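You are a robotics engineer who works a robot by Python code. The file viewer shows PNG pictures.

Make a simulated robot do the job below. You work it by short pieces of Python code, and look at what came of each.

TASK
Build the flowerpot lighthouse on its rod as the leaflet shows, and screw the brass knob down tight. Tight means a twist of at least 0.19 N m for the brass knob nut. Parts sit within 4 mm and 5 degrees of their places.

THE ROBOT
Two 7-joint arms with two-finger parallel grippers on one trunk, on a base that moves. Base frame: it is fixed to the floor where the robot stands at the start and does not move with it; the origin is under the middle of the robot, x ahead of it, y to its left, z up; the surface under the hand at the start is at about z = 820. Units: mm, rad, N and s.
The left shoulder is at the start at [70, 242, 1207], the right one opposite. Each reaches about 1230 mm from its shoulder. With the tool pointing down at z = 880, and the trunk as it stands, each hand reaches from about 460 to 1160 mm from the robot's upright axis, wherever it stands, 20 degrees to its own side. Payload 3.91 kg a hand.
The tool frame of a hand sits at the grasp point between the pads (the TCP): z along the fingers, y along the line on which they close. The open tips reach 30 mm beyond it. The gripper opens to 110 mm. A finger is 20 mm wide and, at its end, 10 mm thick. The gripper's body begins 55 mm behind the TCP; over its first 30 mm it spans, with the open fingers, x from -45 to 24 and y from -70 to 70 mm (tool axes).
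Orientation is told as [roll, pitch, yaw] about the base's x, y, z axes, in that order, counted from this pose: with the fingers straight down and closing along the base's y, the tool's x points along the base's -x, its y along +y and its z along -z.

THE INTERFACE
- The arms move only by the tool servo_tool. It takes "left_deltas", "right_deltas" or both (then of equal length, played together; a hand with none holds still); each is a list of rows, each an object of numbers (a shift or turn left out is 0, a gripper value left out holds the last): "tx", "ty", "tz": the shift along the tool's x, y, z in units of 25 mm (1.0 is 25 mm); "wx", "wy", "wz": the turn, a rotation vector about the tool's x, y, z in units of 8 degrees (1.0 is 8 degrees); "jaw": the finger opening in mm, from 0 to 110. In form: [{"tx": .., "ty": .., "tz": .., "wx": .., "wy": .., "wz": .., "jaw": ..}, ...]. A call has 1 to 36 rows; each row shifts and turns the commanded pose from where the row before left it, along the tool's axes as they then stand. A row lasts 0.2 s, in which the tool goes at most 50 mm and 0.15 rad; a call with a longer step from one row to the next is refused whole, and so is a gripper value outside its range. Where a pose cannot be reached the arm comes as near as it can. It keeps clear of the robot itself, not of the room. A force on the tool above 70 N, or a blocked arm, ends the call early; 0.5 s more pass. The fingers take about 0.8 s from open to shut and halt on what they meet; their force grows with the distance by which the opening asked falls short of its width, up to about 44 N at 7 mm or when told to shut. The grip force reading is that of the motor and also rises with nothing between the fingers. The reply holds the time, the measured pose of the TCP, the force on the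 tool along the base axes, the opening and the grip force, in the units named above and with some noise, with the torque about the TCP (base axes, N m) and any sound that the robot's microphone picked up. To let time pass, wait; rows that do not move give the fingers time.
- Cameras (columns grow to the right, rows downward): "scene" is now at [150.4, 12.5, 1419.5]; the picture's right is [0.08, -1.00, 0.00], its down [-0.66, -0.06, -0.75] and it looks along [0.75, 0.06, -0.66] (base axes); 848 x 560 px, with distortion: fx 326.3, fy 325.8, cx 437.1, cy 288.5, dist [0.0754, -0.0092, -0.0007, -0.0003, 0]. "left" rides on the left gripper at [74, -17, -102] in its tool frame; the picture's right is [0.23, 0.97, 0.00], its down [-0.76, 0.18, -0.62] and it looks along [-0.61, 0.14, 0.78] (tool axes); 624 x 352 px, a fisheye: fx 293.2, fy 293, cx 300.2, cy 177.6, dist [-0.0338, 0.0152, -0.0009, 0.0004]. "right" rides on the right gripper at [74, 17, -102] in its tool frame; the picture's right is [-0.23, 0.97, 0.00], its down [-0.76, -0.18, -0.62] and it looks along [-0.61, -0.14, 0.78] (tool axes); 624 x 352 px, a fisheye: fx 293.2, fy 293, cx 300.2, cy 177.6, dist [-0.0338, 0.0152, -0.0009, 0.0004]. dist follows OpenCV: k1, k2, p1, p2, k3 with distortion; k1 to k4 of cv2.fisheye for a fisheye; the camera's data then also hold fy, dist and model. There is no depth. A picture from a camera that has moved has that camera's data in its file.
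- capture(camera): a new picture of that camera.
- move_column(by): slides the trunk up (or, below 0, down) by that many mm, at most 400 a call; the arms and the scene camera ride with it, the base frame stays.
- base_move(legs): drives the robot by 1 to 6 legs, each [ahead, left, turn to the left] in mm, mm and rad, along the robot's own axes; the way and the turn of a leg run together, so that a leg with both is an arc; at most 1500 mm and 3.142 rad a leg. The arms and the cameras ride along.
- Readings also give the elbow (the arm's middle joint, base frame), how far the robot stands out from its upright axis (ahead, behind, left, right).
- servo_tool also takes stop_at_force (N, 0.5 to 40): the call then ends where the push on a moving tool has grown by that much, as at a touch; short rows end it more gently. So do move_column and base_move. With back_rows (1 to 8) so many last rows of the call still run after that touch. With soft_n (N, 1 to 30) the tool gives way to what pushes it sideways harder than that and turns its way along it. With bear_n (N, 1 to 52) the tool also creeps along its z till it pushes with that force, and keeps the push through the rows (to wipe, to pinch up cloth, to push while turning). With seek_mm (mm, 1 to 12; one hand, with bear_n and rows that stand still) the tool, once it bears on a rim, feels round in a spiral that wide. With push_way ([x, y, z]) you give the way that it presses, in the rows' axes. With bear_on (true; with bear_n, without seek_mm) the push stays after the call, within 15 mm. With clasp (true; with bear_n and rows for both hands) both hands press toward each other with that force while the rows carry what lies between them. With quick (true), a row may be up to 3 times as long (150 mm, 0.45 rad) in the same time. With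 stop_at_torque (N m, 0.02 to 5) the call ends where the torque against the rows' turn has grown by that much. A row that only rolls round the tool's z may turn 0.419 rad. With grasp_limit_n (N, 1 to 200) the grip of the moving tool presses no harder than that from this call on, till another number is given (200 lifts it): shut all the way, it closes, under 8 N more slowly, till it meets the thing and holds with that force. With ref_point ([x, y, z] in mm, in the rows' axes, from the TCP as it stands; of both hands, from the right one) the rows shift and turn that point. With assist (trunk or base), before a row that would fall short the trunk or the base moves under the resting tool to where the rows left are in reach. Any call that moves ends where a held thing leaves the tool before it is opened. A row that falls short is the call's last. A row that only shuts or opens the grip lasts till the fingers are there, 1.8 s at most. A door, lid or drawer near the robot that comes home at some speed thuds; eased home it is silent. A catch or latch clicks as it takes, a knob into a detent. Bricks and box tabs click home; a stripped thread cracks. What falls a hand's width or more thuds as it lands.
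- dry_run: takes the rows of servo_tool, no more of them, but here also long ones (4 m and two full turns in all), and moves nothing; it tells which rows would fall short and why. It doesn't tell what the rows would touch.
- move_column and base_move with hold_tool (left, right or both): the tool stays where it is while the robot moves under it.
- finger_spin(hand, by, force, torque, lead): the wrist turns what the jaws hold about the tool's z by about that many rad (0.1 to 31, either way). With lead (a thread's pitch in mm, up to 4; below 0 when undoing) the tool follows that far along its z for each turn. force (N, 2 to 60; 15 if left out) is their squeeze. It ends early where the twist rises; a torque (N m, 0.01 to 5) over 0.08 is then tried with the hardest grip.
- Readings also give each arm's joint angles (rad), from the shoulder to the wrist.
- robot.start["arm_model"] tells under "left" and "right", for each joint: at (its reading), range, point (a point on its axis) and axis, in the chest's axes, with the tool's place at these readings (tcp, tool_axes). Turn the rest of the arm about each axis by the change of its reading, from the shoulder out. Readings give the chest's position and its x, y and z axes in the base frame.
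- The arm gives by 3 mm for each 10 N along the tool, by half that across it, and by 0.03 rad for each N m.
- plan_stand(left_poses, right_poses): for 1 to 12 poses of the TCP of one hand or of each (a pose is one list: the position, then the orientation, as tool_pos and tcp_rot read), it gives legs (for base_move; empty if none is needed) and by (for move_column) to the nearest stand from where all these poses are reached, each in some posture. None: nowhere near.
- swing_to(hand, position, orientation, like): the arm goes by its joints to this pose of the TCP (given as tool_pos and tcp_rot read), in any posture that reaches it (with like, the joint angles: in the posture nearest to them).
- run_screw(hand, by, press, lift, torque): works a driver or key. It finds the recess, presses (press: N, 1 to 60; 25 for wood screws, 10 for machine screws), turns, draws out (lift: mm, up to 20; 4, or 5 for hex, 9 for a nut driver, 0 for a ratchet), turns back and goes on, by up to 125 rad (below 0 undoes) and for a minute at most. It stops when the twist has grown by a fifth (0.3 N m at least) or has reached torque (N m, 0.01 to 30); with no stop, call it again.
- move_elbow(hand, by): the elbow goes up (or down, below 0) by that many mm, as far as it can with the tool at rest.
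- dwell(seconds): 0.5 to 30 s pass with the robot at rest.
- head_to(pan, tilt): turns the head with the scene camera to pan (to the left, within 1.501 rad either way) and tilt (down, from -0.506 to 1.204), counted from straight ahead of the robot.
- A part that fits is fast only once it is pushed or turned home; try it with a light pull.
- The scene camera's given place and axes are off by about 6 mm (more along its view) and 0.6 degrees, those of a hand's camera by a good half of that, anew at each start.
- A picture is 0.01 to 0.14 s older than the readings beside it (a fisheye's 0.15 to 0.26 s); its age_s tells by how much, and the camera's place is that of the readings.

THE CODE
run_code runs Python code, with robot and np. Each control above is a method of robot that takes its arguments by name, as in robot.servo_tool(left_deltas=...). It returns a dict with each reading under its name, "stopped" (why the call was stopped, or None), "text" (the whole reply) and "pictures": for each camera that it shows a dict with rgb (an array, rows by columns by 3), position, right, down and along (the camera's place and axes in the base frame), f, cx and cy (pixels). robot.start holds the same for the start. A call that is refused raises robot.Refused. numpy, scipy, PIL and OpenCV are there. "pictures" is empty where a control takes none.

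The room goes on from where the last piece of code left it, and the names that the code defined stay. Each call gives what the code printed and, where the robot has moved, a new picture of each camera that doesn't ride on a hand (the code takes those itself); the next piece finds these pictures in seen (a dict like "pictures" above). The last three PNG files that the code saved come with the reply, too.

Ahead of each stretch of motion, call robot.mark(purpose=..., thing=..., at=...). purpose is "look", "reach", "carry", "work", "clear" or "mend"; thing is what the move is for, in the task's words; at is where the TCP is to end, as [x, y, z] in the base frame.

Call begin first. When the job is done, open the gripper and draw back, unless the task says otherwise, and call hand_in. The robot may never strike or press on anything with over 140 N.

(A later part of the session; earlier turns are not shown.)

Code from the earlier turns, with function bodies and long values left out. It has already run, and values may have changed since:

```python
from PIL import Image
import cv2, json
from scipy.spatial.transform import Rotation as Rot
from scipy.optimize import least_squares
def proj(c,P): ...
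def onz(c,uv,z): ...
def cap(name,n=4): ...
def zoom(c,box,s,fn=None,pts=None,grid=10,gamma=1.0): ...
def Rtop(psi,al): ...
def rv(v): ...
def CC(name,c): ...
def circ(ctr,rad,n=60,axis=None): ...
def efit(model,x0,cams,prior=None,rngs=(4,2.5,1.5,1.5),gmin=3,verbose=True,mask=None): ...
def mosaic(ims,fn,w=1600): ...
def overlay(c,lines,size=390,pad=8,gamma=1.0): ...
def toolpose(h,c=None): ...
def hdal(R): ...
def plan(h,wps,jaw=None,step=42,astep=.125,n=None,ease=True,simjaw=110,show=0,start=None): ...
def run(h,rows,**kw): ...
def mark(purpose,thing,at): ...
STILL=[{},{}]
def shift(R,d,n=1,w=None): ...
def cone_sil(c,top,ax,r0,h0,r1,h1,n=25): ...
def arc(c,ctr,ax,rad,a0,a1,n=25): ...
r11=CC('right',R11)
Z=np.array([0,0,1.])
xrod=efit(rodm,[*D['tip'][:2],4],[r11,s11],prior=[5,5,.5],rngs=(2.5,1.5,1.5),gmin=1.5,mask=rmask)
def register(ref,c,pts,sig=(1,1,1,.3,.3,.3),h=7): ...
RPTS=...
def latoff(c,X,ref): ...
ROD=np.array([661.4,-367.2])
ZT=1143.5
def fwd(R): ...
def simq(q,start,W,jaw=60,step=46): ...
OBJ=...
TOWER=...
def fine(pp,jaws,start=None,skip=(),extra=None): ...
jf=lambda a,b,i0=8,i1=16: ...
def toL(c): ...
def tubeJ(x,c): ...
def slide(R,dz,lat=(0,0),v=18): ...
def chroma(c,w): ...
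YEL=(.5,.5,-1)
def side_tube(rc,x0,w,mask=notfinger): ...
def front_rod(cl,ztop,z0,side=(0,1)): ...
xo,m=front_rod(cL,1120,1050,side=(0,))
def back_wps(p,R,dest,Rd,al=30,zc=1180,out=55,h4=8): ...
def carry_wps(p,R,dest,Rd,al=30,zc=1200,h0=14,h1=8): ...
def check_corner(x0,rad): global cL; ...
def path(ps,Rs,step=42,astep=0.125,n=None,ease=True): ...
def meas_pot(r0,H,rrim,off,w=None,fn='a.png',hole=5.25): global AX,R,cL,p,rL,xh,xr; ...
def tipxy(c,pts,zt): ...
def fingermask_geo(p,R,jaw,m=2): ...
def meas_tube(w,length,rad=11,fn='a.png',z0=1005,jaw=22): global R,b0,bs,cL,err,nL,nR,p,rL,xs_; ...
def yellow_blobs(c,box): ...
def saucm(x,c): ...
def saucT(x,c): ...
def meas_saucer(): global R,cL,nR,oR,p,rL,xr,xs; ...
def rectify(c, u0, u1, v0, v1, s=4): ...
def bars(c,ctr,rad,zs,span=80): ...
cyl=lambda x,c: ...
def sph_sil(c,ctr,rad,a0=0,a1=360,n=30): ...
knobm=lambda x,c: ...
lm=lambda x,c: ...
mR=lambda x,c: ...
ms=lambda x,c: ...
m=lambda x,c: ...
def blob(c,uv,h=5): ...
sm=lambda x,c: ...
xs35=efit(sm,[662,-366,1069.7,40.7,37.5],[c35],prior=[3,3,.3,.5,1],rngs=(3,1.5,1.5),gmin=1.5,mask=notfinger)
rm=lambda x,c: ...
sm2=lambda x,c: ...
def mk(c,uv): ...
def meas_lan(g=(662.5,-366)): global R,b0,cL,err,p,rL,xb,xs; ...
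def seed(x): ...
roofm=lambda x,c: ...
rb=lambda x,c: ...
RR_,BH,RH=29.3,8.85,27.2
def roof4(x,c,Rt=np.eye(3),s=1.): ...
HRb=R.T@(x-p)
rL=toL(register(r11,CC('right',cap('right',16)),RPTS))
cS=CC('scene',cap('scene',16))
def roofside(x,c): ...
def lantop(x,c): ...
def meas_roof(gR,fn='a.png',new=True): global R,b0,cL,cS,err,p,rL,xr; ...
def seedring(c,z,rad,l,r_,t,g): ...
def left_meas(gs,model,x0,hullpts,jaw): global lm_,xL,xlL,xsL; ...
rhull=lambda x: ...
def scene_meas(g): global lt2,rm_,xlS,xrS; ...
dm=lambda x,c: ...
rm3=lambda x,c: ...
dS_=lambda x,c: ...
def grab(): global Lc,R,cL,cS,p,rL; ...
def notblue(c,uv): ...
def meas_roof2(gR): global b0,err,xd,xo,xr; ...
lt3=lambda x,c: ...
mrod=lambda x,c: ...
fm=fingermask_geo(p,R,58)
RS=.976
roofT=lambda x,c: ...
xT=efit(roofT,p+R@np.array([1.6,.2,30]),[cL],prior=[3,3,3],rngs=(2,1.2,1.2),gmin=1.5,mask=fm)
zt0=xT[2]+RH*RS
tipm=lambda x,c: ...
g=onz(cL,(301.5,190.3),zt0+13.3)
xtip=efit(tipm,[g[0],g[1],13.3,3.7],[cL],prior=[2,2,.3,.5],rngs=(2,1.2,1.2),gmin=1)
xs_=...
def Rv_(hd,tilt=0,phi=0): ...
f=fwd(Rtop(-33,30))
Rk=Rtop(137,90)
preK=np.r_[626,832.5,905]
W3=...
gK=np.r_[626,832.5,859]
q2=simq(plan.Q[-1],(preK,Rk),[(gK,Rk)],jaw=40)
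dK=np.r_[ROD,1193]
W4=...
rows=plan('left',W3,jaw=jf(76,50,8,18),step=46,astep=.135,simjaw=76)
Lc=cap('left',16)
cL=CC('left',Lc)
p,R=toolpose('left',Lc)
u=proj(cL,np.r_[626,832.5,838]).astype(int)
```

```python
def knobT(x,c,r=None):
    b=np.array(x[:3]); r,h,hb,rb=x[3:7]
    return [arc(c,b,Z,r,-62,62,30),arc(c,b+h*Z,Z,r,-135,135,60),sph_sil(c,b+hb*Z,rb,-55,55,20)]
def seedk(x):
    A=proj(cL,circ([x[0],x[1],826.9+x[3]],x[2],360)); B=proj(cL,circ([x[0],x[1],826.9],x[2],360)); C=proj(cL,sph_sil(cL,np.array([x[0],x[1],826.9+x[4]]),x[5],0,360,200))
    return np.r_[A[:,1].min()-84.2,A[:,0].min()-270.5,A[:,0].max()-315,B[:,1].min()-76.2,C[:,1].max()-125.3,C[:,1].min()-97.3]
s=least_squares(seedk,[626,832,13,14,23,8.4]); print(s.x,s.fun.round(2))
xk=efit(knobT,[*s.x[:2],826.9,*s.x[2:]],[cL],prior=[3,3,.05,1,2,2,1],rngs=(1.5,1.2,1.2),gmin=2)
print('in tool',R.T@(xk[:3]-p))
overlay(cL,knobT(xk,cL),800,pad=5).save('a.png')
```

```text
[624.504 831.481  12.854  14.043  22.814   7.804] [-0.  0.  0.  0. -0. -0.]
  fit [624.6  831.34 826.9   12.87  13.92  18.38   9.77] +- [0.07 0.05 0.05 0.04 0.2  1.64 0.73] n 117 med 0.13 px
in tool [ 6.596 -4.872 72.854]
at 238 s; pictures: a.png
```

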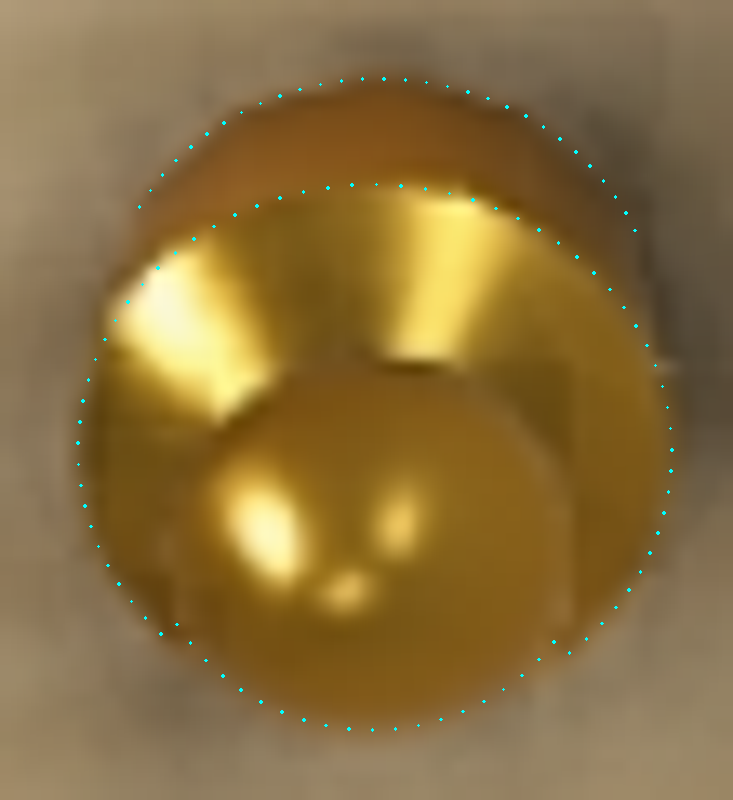

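```python
base=xk[:3].copy(); Rk=Rtop(137,90)
Tg=base-Rk@np.array([0,.25,33.3])
rows=plan('left',[(Tg,Rk)],jaw=jf(50,38,1,5),step=14,simjaw=40,ease=(1,3)); print(len(rows),Tg)
mark('reach','brass knob',Tg)
r=run('left',rows+STILL)
KR,KH=12.9,14.
knob3=lambda x,c:[arc(c,np.array(x[:3]),Z,KR,-62,62,30),arc(c,np.array(x[:3])+KH*Z,Z,KR,-118,118,60)]
def knob_in_hand(g,jaw,fn='a.png'):
    global Lc,cL,p,R,xk
    Lc=cap('left',16); cL=CC('left',Lc); p,R=toolpose('left',Lc)
    xk=efit(knob3,p+R@np.array(g),[cL],prior=[3,3,3],rngs=(3,1.5,1.2,1.2),gmin=2,mask=fingermask_geo(p,R,jaw,1))
    h=R.T@(xk-p); print('base in tool',h)
    tips=np.array([[sx*10,sy*jaw/2+.25,30] for sx in(-1,1) for sy in (-1,1)])@R.T+p
    overlay(cL,knob3(xk,cL)+[tips],800,pad=14).save(fn); return h
h=knob_in_hand([0,.25,33.3],38)
```

```text
left min clear [rod leaf wall shelf table pink] [848. 385. 898. 275.   1. 678.] limit margin [1.77 1.22 1.49 1.2  1.37 0.88 2.18]
5 [624.431 831.154 860.2  ]
t 239.8 stopped: None chest [5.5, 4.3, 1406.3]
left p [623.9, 832.1, 859.6] hd -99.3 al 89.8 ytilt -0.17 F [-0.1, 0.3, 0.2] T [-0.03, 0.0, -0.01] w 41.0 0.0 
   el [180.5, 759.3, 1286.0] q [0.62, 1.323, -1.066, 1.286, 1.489, -1.1, -0.826]
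  >> ['left_mean force: [0.34, 0.19, -0.24]', 'right_mean force: [-0.4, 0.24, 0.15]', "left joints allow a turn about the tool's z of: [2.094, -3.84]", 'stops so far: 1']
   cam-derived [623.7 830.9 859.6] [137.09  90.27  -0.29]
  fit [624.55 831.05 826.24] +- [0.14 0.08 0.28] n 93 med 0.19 px
base in tool [-0.305  0.865 33.333]
at 240 s; pictures: scene, a.png
```

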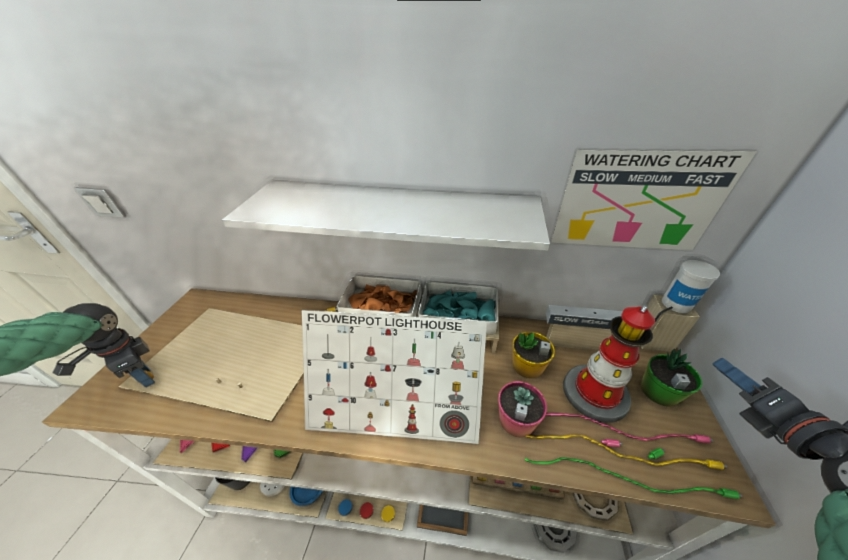

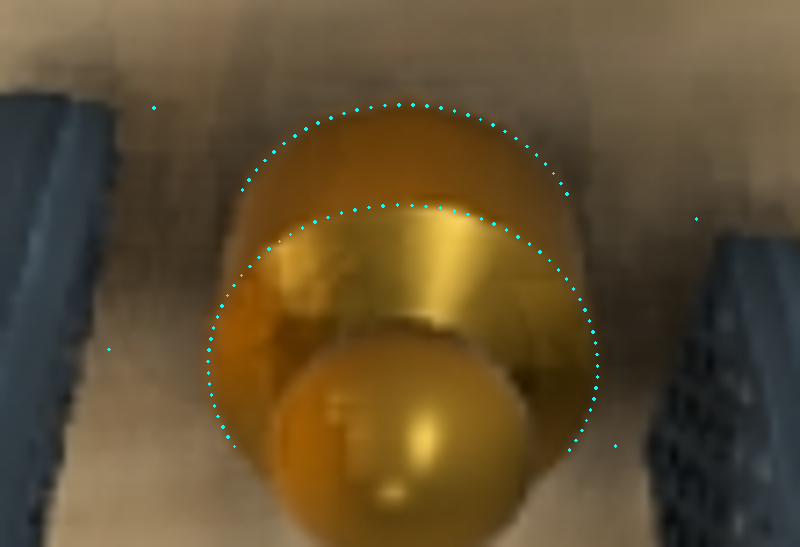

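```python
r=run('left',[dict(jaw=0)]+STILL,grasp_limit_n=30)
HK=knob_in_hand([-.3,.25,33.3],26); HKa=R.T@Z; print(HKa)
OBJ['knob']=None
Rkd=Rtop(137,90)@(Rtop(137,90).T@Rot.from_euler('z',137-hdal(R)[0],degrees=True).as_matrix()@R); print(hdal(Rkd))
dK=np.r_[ROD+[-1,0],ZT+24]-Rkd@HK
W4=[(p+[0,0,55],R),((612,720,1050),Rv_(137,2,0)),((592,470,1172),Rv_(137,9,-10)),((590,200,1194),Rv_(137,14,-25)),((595,-60,1202),Rv_(137,14,-40)),((622,-270,1207),Rv_(137,6,-50)),(dK,Rkd)]
rows=plan('left',W4,step=47,ease=(3,5),simjaw=26,show=4); print(len(rows),dK)
fine(plan.pp[1:],26,extra=circ([0,0,33.3],13,12))
```

```text
t 241.4 stopped: None chest [5.4, 4.2, 1406.3]
left p [624.3, 832.5, 860.7] hd -106.4 al 89.9 ytilt -0.11 F [-0.2, 0.0, -0.2] T [0.05, -0.02, -0.01] w 24.5 26.3 
   el [178.2, 758.6, 1284.0] q [0.62, 1.325, -1.066, 1.288, 1.484, -1.1, -0.82]
  >> ['left_mean force: [-0.09, 0.07, 0.56]', 'right_mean force: [-0.09, 0.04, -0.08]', "left joints allow a turn about the tool's z of: [2.094, -3.84]", 'stops so far: 1']
   cam-derived [624.  829.6 860.4] [137.05  90.12  -0.05]
  fit [624.44 829.62 826.47] +- [0.23 0.17 0.54] n 64 med 0.19 px
base in tool [-0.247  0.341 33.973]
[-0.002 -0.001 -1.   ]
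[137.    90.12  -0.05]
0 [624. 830. 872.] [ 171.  761. 1291.] [ 0.62  1.34 -1.06  1.31  1.48 -1.11 -0.81] [849. 383. 899. 286.  14. 677.]
4 [ 618.  778. 1002.] [ 131.  778. 1358.] [ 0.69  1.48 -1.01  1.58  1.49 -1.23 -0.66] [860. 335. 902. 207. 144. 692.]
8 [ 603.  632. 1110.] [ 110.  782. 1392.] [ 0.77  1.55 -0.95  1.94  1.46 -1.33 -0.35] [865. 221. 902. 122. 251. 699.]
12 [ 592.  463. 1173.] [ 159.  774. 1355.] [ 0.85  1.43 -0.88  2.2   1.39 -1.46 -0.  ] [763. 112. 901.  86. 314. 579.]
16 [ 590.  282. 1190.] [ 295.  713. 1267.] [ 0.94  1.11 -0.91  2.33  1.27 -1.65  0.34] [593.  84. 877.  94. 331. 426.]
20 [ 591.  100. 1198.] [ 441.  577. 1204.] [ 1.03  0.72 -1.01  2.31  1.17 -1.8   0.62] [426.  90. 700.  95. 288. 297.]
24 [ 596.  -81. 1203.] [ 535.  399. 1187.] [ 1.1   0.36 -1.12  2.12  1.11 -1.87  0.79] [262.  68. 521.  87. 271. 241.]
28 [ 620. -261. 1207.] [ 571.  214. 1215.] [ 1.18  0.01 -1.19  1.75  1.14 -1.9   0.81] [ 91.  62. 337.  65. 299. 247.]
32 [ 657. -360. 1202.] [ 567.  108. 1251.] [ 1.24 -0.19 -1.22  1.41  1.16 -1.9   0.72] [ 21.  95. 233.  76. 335. 275.]
33 [ 660. -367. 1201.] [ 565.  101. 1254.] [ 1.25 -0.2  -1.22  1.39  1.16 -1.9   0.71] [ 20.  99. 226.  76. 338. 278.]
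left min clear [rod leaf wall shelf table pink] [ 20.  53. 226.  65.  14. 241.] limit margin [1.72 0.2  1.34 0.17 1.37 0.1  2.18]
34 [ 659.954 -367.213 1201.472]
fine {'rod': 25.4, 't_roof': 37.7, 'board': 49.1}
at 241 s; pictures: scene, a.png
```

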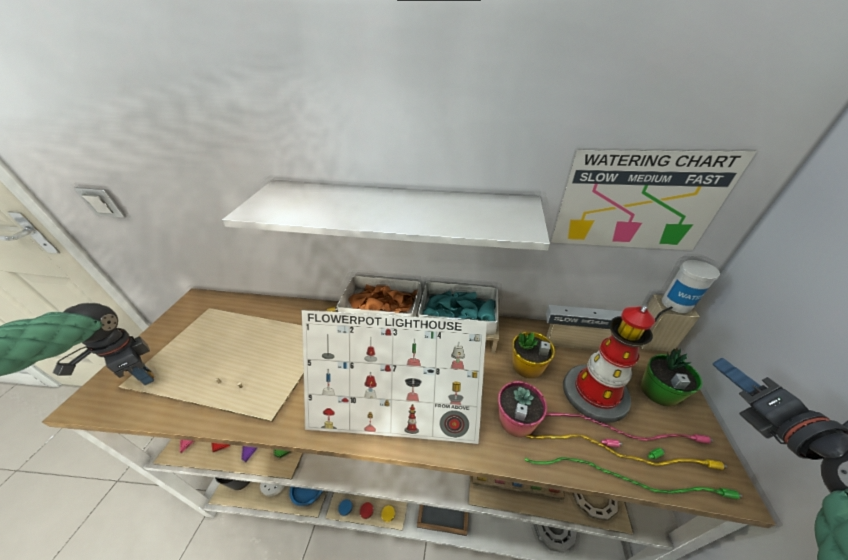

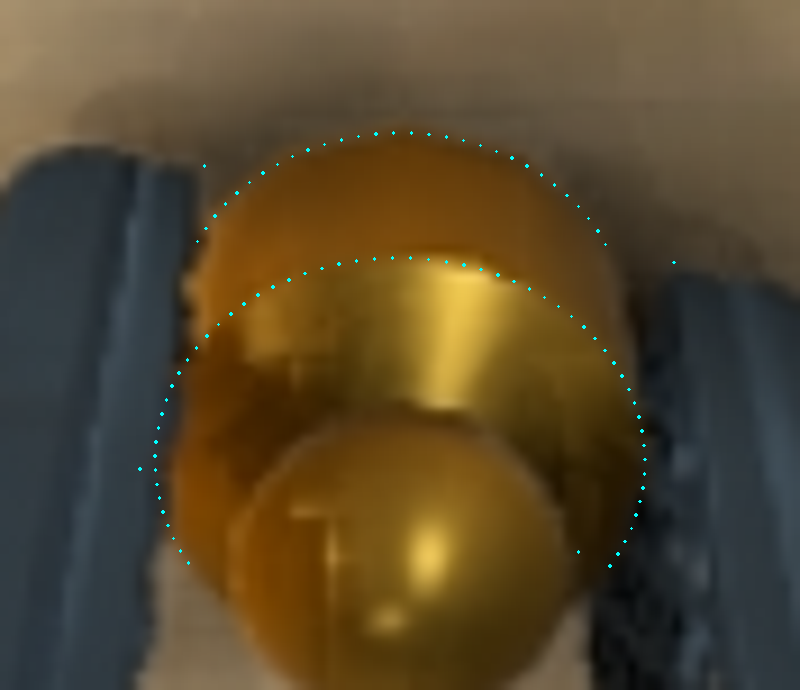

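```python
d=robot.dry_run(left_deltas=rows); print(d['text'])
d=robot.dry_run(left_deltas=rows[:33]+shift(Rkd,plan.pp[-1][0]-plan.pp[32][0]-[0,0,36])+[dict(wz=3.4/np.radians(8))]); print(d['text'])
```

```text
every row is in reach
every row is in reach
at 241 s; pictures: scene
```

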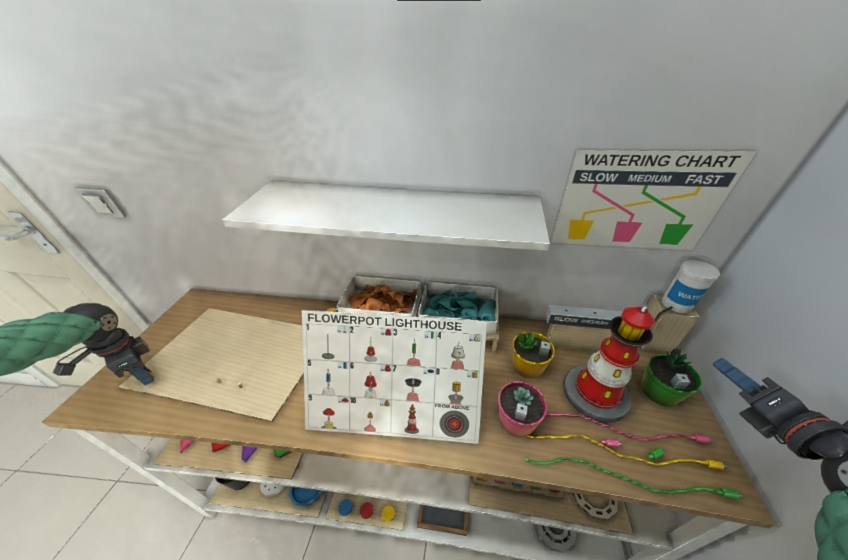

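```python
mark('carry','brass knob',[*ROD,1175])
r=run('left',rows+STILL)
grab(); b0=p+R@HK; print('base-rod',b0-[*ROD,ZT]); cK1,rK1=cL,rL
uS=proj(cS,np.r_[ROD,ZT]).astype(int); uR=proj(rL,np.r_[ROD,ZT]).astype(int)
mosaic([zoom(cL,(220,30,380,190),5,gamma=.8),zoom(rL,(uR[0]-55,uR[1]-40,uR[0]+55,uR[1]+45),7.5),zoom(cS,(uS[0]-30,uS[1]-35,uS[0]+30,uS[1]+35),8)],'a.png',w=1650)
```

```text
t 249.5 stopped: None chest [9.6, -5.8, 1406.0]
left p [661.0, -366.8, 1199.5] hd -64.7 al 89.7 ytilt -0.11 F [0.2, -0.8, -0.5] T [0.0, -0.01, -0.02] w 24.5 26.5 
   el [592.7, 130.6, 1316.6] q [1.388, -0.141, -1.388, 1.421, 1.347, -1.738, 0.775]
  >> ['left_mean force: [0.05, 0.03, -0.76]', 'right_mean force: [0.09, 0.0, 0.05]', "left joints allow a turn about the tool's z of: [3.665, -2.269]", 'stops so far: 1']
   cam-derived [ 659.9 -367.1 1198.8] [137.02  90.39  -0.14]
reg n 9 pnp [-0.66 -0.28 -0.8   0.07 -0.09  0.02] rms 0.08
base-rod [-0.958 -0.028 21.296]
at 249 s; pictures: scene, a.png
```

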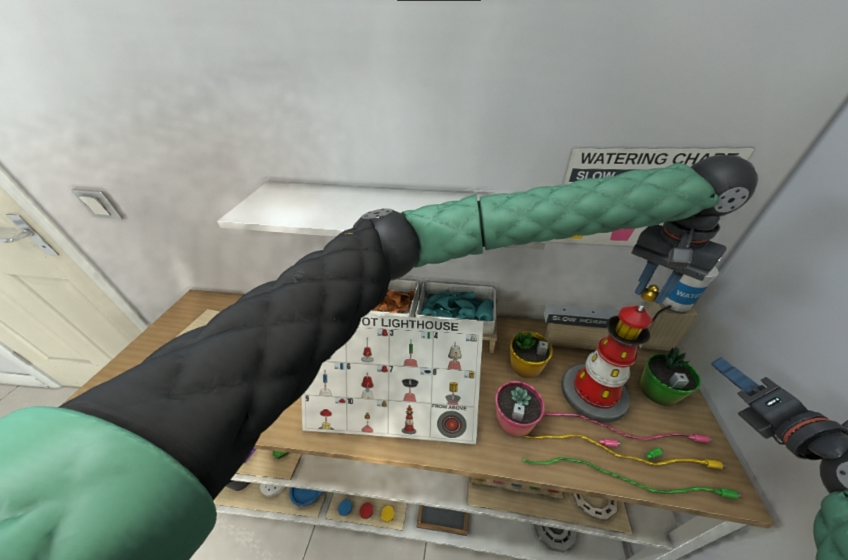

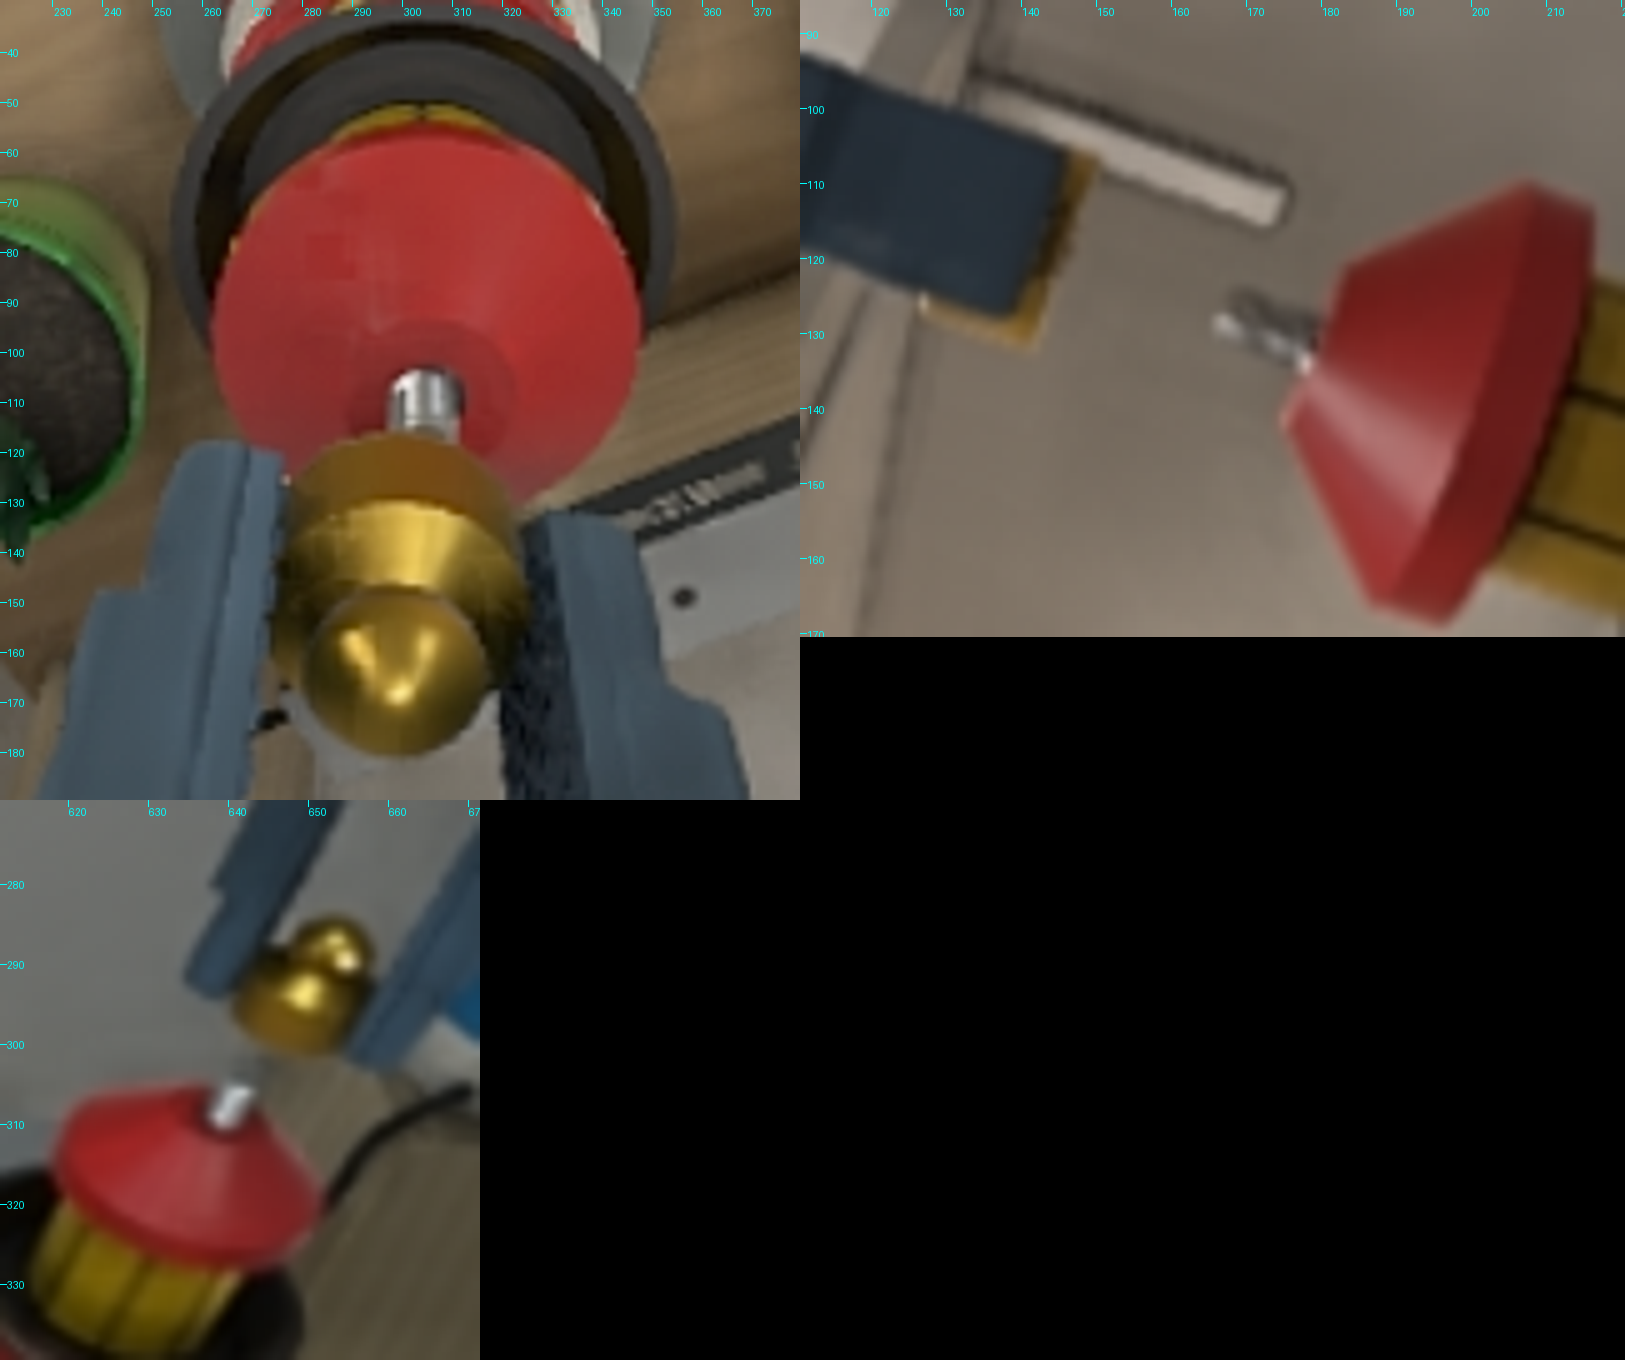

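```python
def knob_scaled(h,zb):  # same line of sight, base at depth zb in the tool frame
    cam=R.T@(cL['position']-p); k=(zb-cam[2])/(h[2]-cam[2]); return cam+k*(h-cam),k
ZR=1130.3
def meas_knob(gR,fn='a.png',new=True,seeRod=True):
    global xk,xkr,xo,xf,err,xT,xrod
    if new: grab()
    fm=fingermask_geo(p,R,24.5,1)
    kk=lambda x,c:[arc(c,np.array(x[:3]),Z,KR*KS,-62,62,30),arc(c,np.array(x[:3])+KH*KS*Z,Z,KR*KS,-75,75,40),sph_sil(c,np.array(x[:3])+x[3]*Z,x[4],-110,110,40)]
    xk=efit(kk,[*(p+R@HK),23,7.8],[cL],prior=[2,2,.05,1.5,.5],rngs=(2,1.2,1.2),gmin=2,mask=fm); print('knob in tool',R.T@(xk[:3]-p))
    hull=cv2.convexHull(proj(cL,np.r_[circ(xk[:3],KR+.8,40),circ(xk[:3]+KH*Z,KR+.8,40)]).astype(np.float32))
    mk2=lambda c,uv: np.array([cv2.pointPolygonTest(hull,(float(u),float(v)),False)<0 for u,v in uv])&fm(c,uv)
    # right camera
    km=lambda x,c: cone_sil(c,np.r_[x[:2],x[2]+KH],Z,x[3],1.5,x[3],KH-.7,14)+[arc(c,np.array(x[:3]),Z,x[3],*((105,255) if c['position'][2]<x[2] else (-75,75)),20)]
    fg=lambda x,c:[np.array([np.r_[x[:2],0]+R[:,1]*np.sign(R[:,1]@(c['position']-p))*k+R[:,0]*sx*x[2]+Z*(p[2]-z) for z in np.linspace(8,26,14)]) for sx in (1,-1) for k in (20,)]
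    xf=efit(fg,[*gR[:2],10],[rL],prior=[3,3,.5],rngs=(3,1.5),gmin=2)
    xkr=efit(km,[*gR,12.9],[rL],prior=[2,2,2,.05],rngs=(2,1.2,1.2),gmin=1.5)
    mt=lambda x,c: cone_sil(c,np.r_[x[:2],ZT-2],Z,x[2],0,x[2],9,20)
    xo=efit(mt,[661.3,-366.9,3.7],[rL],prior=[1,1,.1],rngs=(1.5,1.2),gmin=1.5); nR,oR,_=latoff(rL,xkr,[661.3,-366.9])
    print('RIGHT knob-rod %.2f (rod now %.2f) finger-rod %.2f base above tip %.1f'%(oR,latoff(rL,xo,[661.3,-366.9])[1],latoff(rL,xf,[661.3,-366.9])[1],xkr[2]-ZT))
    # left camera: roof and thread
    zr=xk[2]-(xkr[2]-ZR); g=xk[:2]-oR*nR-GL*np.array([.68,.733])
    xT=efit(roofT,[*g,zr-RH*RS],[cL],prior=[4,4,2],rngs=(4,2,1.2),gmin=1.5,mask=mk2)
    nL,oL,dL=latoff(cL,xk,xT); print('LEFT knob-roof lat %.2f depth %.2f'%(oL,dL),nL,'z check',xT[2]+RH*RS-zr)
    lines=kk(xk,cL)+roofT(xT,cL)
    if seeRod:
        rd=lambda x,c: cone_sil(c,np.r_[x[:2],xT[2]+RH*RS+11],Z,x[2],0,x[2],10.5,16)
        xrod=efit(rd,[*(xT[:2]-[0,.6]),3.8],[cL],prior=[1,1,.2],rngs=(1.5,1.2),gmin=2,mask=mk2); lines+=rd(xrod,cL)
        meas_knob.ro=latoff(cL,xT,xrod)[1]; print('roof-rod lat %.2f'%meas_knob.ro)
    oL+=meas_knob.ro; err=np.linalg.solve(np.array([nR,nL]),[oR,oL]); print('err',err,'front %.2f'%oL)
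    mosaic([overlay(cL,lines,800,gamma=.8),overlay(rL,km(xkr,rL)+mt(xo,rL)+fg(xf,rL),800,pad=6)],fn,w=1700)
HK,KS=knob_scaled(HK,32.2); print(HK,KS); GL=3
meas_knob([*(ROD+[1,-1]),ZT+22],new=False)
```

```text
[ 0.787  0.106 32.2  ] 0.9864176564967223
  fit [ 659.6  -366.52 1166.56   20.79    8.63] +- [0.05 0.05 0.05 0.24 0.12] n 90 med 0.25 px
knob in tool [ 0.835  0.279 32.2  ]
  fit [ 661.3  -367.87   10.42] +- [2.11 2.27 0.14] n 31 med 0.22 px
  fit [ 661.71 -370.37 1165.42   13.17] +- [1.92 2.03 0.2  0.15] n 52 med 0.14 px
  fit [ 661.57 -367.09    3.05] +- [0.71 0.76 0.06] n 43 med 0.19 px
RIGHT knob-rod -2.65 (rod now -0.33) finger-rod -0.66 base above tip 21.9
  fit [ 652.2  -365.83 1118.14] +- [0.16 0.11 0.66] n 97 med 0.35 px
LEFT knob-roof lat 3.45 depth 6.58 [0.545 0.839] z check 13.246686755842802
  fit [ 652.97 -365.61    3.34] +- [1.26 0.81 0.09] n 28 med 0.03 px
roof-rod lat -0.60
err [4.221 0.656] front 2.85
at 249 s; pictures: a.png
```

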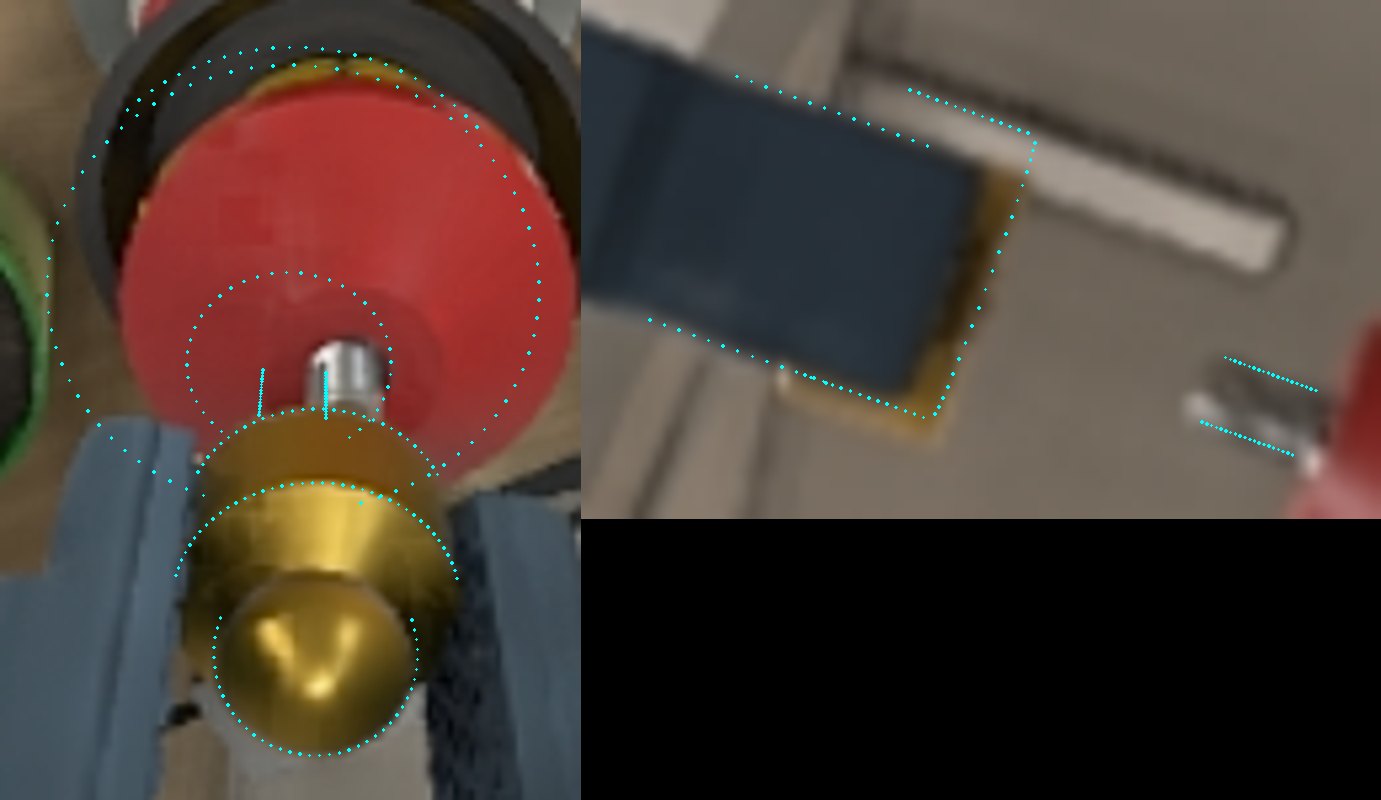

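```python
def meas_knob(gR,GL,fn='a.png',new=True,seeRod=True):
    global xk,xkr,xo,xf,err,xT,xrod
    if new: grab()
    fm=fingermask_geo(p,R,24.5,1)
    kk=lambda x,c:[arc(c,np.array(x[:3]),Z,KR*KS,-62,62,30),arc(c,np.array(x[:3])+KH*KS*Z,Z,KR*KS,-75,75,40),sph_sil(c,np.array(x[:3])+x[3]*Z,x[4],-110,110,40)]
    xk=efit(kk,[*(p+R@HK),22.5,7.9],[cL],prior=[2,2,.05,1.,.2],rngs=(1.5,1.2,1.2),gmin=2,mask=fm); print('knob in tool',R.T@(xk[:3]-p))
    hull=cv2.convexHull(proj(cL,np.r_[circ(xk[:3],KR+.8,40),circ(xk[:3]+KH*Z,KR+.8,40)]).astype(np.float32))
    mk2=lambda c,uv: np.array([cv2.pointPolygonTest(hull,(float(u),float(v)),False)<0 for u,v in uv])&fm(c,uv)
    km=lambda x,c: cone_sil(c,np.r_[x[:2],x[2]+3],Z,x[3],0.5,x[3],2.4,8)+[arc(c,np.array(x[:3]),Z,x[3],*((115,245) if c['position'][2]<x[2] else (-65,65)),16)]
    fg=lambda x,c:[np.array([np.r_[x[:2],0]+R[:,1]*np.sign(R[:,1]@(c['position']-p))*k+R[:,0]*sx*x[2]+Z*(gR[2]+z) for z in np.linspace(16,28,14)]) for sx in (1,-1) for k in (20,)]
    xf=efit(fg,[*(np.array(gR[:2])-R[:2,0]*.8),10],[rL],prior=[3,3,.5],rngs=(2,1.5),gmin=2)
    xkr=efit(km,[*gR,12.6],[chroma(rL,YEL)],prior=[1,1,2,.3],rngs=(2,1.2,1.2),gmin=1.5)
    ref=np.array([661.3,-366.9]); nR,oR,_=latoff(rL,xkr,ref)
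    print('RIGHT knob-rod %.2f finger-rod %.2f base above tip %.1f'%(oR,latoff(rL,xf,ref)[1],xkr[2]-ZT))
    zr=xk[2]-(xkr[2]-ZR); g=xk[:2]-oR*nR-GL*np.array([.68,.733])
    xT=efit(roofT,[*g,zr-RH*RS],[cL],prior=[4,4,2],rngs=(4,2,1.2),gmin=1.5,mask=mk2)
    nL,oL,dL=latoff(cL,xk,xT); print('LEFT knob-roof lat %.2f depth %.2f'%(oL,dL),nL,'z check',xT[2]+RH*RS-zr)
    lines=kk(xk,cL)+roofT(xT,cL)
    if seeRod:
        rd=lambda x,c: cone_sil(c,np.r_[x[:2],xT[2]+RH*RS+11],Z,x[2],0,x[2],10.5,16)
        xrod=efit(rd,[*(xT[:2]-[0,.6]),3.8],[cL],prior=[1,1,.2],rngs=(1.5,1.2),gmin=2,mask=mk2); lines+=rd(xrod,cL)
        meas_knob.ro=latoff(cL,xT,xrod)[1]; print('roof-rod lat %.2f'%meas_knob.ro)
    oL+=meas_knob.ro; err=np.linalg.solve(np.array([nR,nL]),[oR,oL]); print('err',err,'front %.2f'%oL)
    ax=np.array([[*ref,z] for z in np.arange(1131,1175,2.)])
    mosaic([overlay(cL,lines,800,gamma=.8),overlay(rL,km(xkr,rL)+[ax]+fg(xf,rL),800,pad=6)],fn,w=1700)
meas_knob([661.3,-366.9,ZT+22],-2.6,new=False)
```

```text
fit [ 659.6  -366.53 1166.56   20.8     8.63] +- [0.05 0.05 0.05 0.24 0.12] n 90 med 0.26 px
knob in tool [ 0.835  0.275 32.2  ]
  fit [ 661.5  -367.54   10.26] +- [2.01 2.17 0.13] n 31 med 0.11 px
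  fit [ 661.35 -366.81 1165.7    11.99] +- [0.68 0.74 0.13 0.09] n 36 med 0.15 px
RIGHT knob-rod 0.03 finger-rod -0.58 base above tip 22.2
  fit [ 661.36 -363.34 1105.46] +- [0.08 0.05 0.23] n 116 med 0.16 px
LEFT knob-roof lat -3.64 depth -0.08 [0.466 0.885] z check 0.843933002778158
  fit [ 661.1  -364.      4.09] +- [0.91 0.49 0.07] n 29 med 0.17 px
roof-rod lat 0.70
err [-2.089 -2.221] front -2.94
at 249 s; pictures: a.png
```

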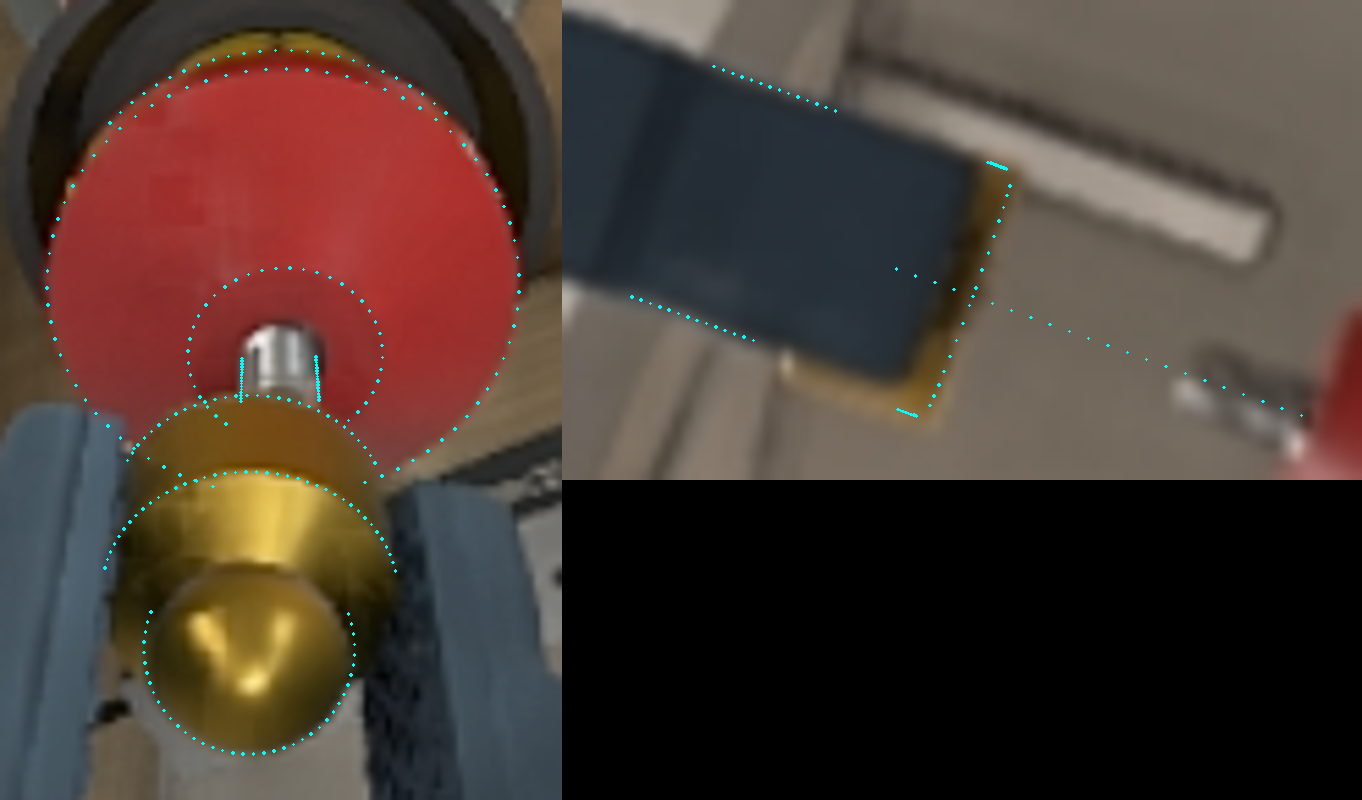

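```python
r=run('left',shift(R,[2.0,2.1,-18.5],w=[1,2,2,1])+STILL)
meas_knob([661.3,-366.9,ZT+3.7],0,seeRod=False)
```

```text
t 250.8 stopped: None chest [9.4, -6.2, 1407.8]
left p [663.2, -364.3, 1181.4] hd -64.7 al 89.7 ytilt -0.11 F [0.3, 0.3, -0.6] T [-0.04, 0.0, 0.01] w 24.5 25.9 
   el [589.7, 132.7, 1311.7] q [1.374, -0.133, -1.41, 1.419, 1.339, -1.712, 0.768]
  >> ['left_mean force: [0.19, 0.08, -0.49]', 'right_mean force: [-0.14, 0.47, -0.08]', "left joints allow a turn about the tool's z of: [3.665, -2.269]", 'stops so far: 1']
   cam-derived [ 663.6 -366.4 1180.9] [137.01  90.37  -0.11]
reg n 9 pnp [-0.99 -0.17 -0.69  0.04 -0.09  0.02] rms 0.08
  fit [ 663.21 -365.81 1148.75   21.23    8.43] +- [0.05 0.05 0.05 0.21 0.1 ] n 91 med 0.25 px
knob in tool [ 0.927  0.229 32.191]
  fit [ 661.43 -367.36   10.18] +- [2.01 2.17 0.13] n 31 med 0.11 px
  fit [ 660.44 -365.89 1148.74   11.53] +- [1.2  1.32 0.12 0.15] n 36 med 0.21 px
RIGHT knob-rod 1.31 finger-rod -0.41 base above tip 5.2
  fit [ 662.46 -366.51 1106.19] +- [0.08 0.06 0.25] n 96 med 0.16 px
LEFT knob-roof lat 0.99 depth 0.27 [0.517 0.856] z check 2.4358271122125643
err [0.024 1.961] front 1.69
at 251 s; pictures: scene, a.png
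```

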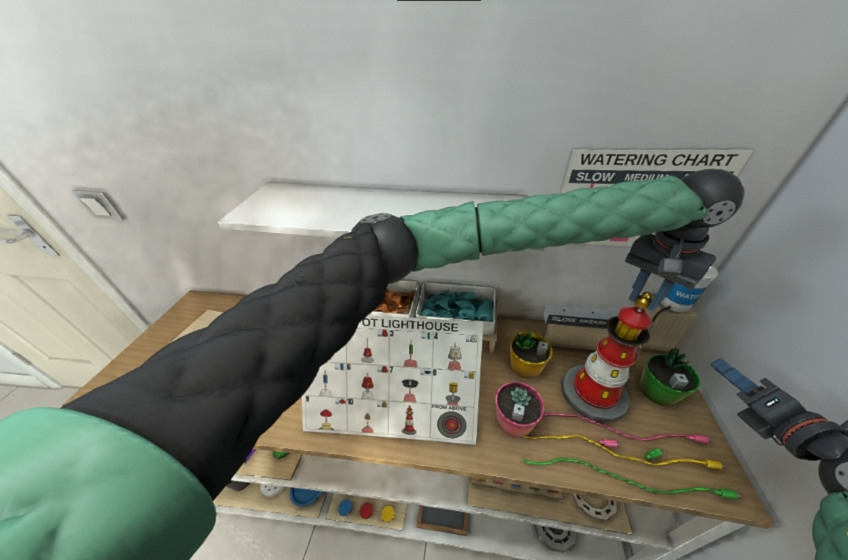

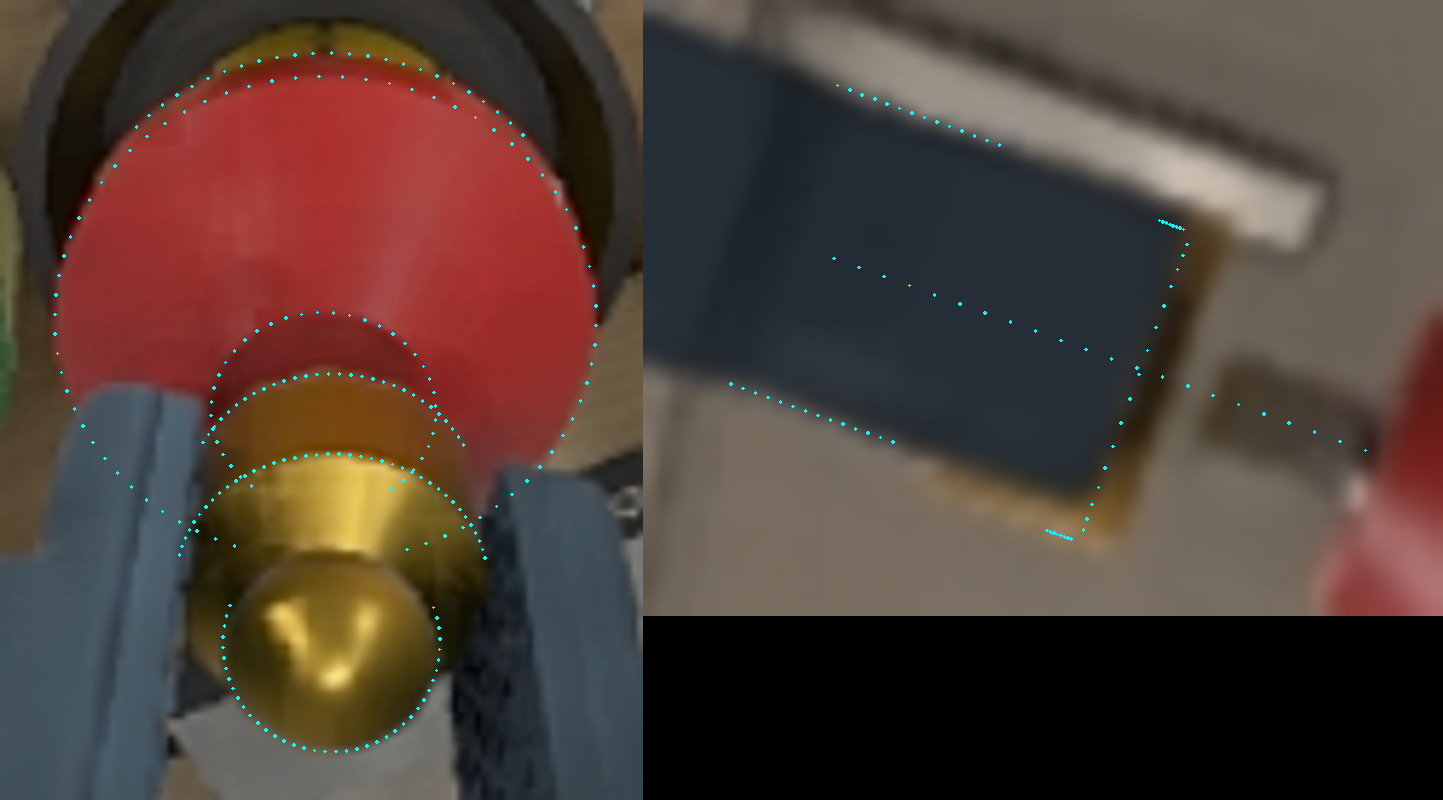

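```python
r=run('left',shift(R,[-.85,-1.3,-1.5],w=[1])+STILL,stop_at_force=3)
meas_knob([661.3,-366.9,ZT+1],0,seeRod=False)
```

```text
t 251.6 stopped: None chest [9.4, -6.2, 1407.7]
left p [662.4, -364.8, 1180.8] hd -64.7 al 89.7 ytilt -0.11 F [0.2, 0.5, -0.2] T [-0.05, 0.01, 0.02] w 24.5 26.2 
   el [593.0, 134.1, 1310.5] q [1.374, -0.134, -1.412, 1.419, 1.337, -1.712, 0.77]
  >> ['left_mean force: [0.11, 0.15, -0.99]', 'right_mean force: [-0.04, -0.57, 0.3]', "left joints allow a turn about the tool's z of: [3.665, -2.269]", 'stops so far: 1']
   cam-derived [ 661.5 -368.  1180.5] [136.96  90.42  -0.1 ]
reg n 9 pnp [-0.92 -0.26 -0.71  0.05 -0.09  0.01] rms 0.08
  fit [ 661.03 -367.49 1148.32   21.7     8.16] +- [0.05 0.04 0.05 0.2  0.1 ] n 91 med 0.27 px
knob in tool [ 0.928  0.167 32.192]
  fit [ 661.36 -367.36   10.22] +- [2.02 2.18 0.13] n 31 med 0.11 px
  fit [ 661.08 -366.55 1145.21   11.9 ] +- [0.72 0.78 0.08 0.09] n 36 med 0.08 px
RIGHT knob-rod 0.40 finger-rod -0.36 base above tip 1.7
  fit [ 661.04 -367.49 1106.6 ] +- [0.08 0.05 0.23] n 96 med 0.13 px
LEFT knob-roof lat -0.00 depth -0.01 [0.508 0.861] z check -0.26395958916032214
err [0.132 0.736] front 0.70
at 252 s; pictures: scene, a.png
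```

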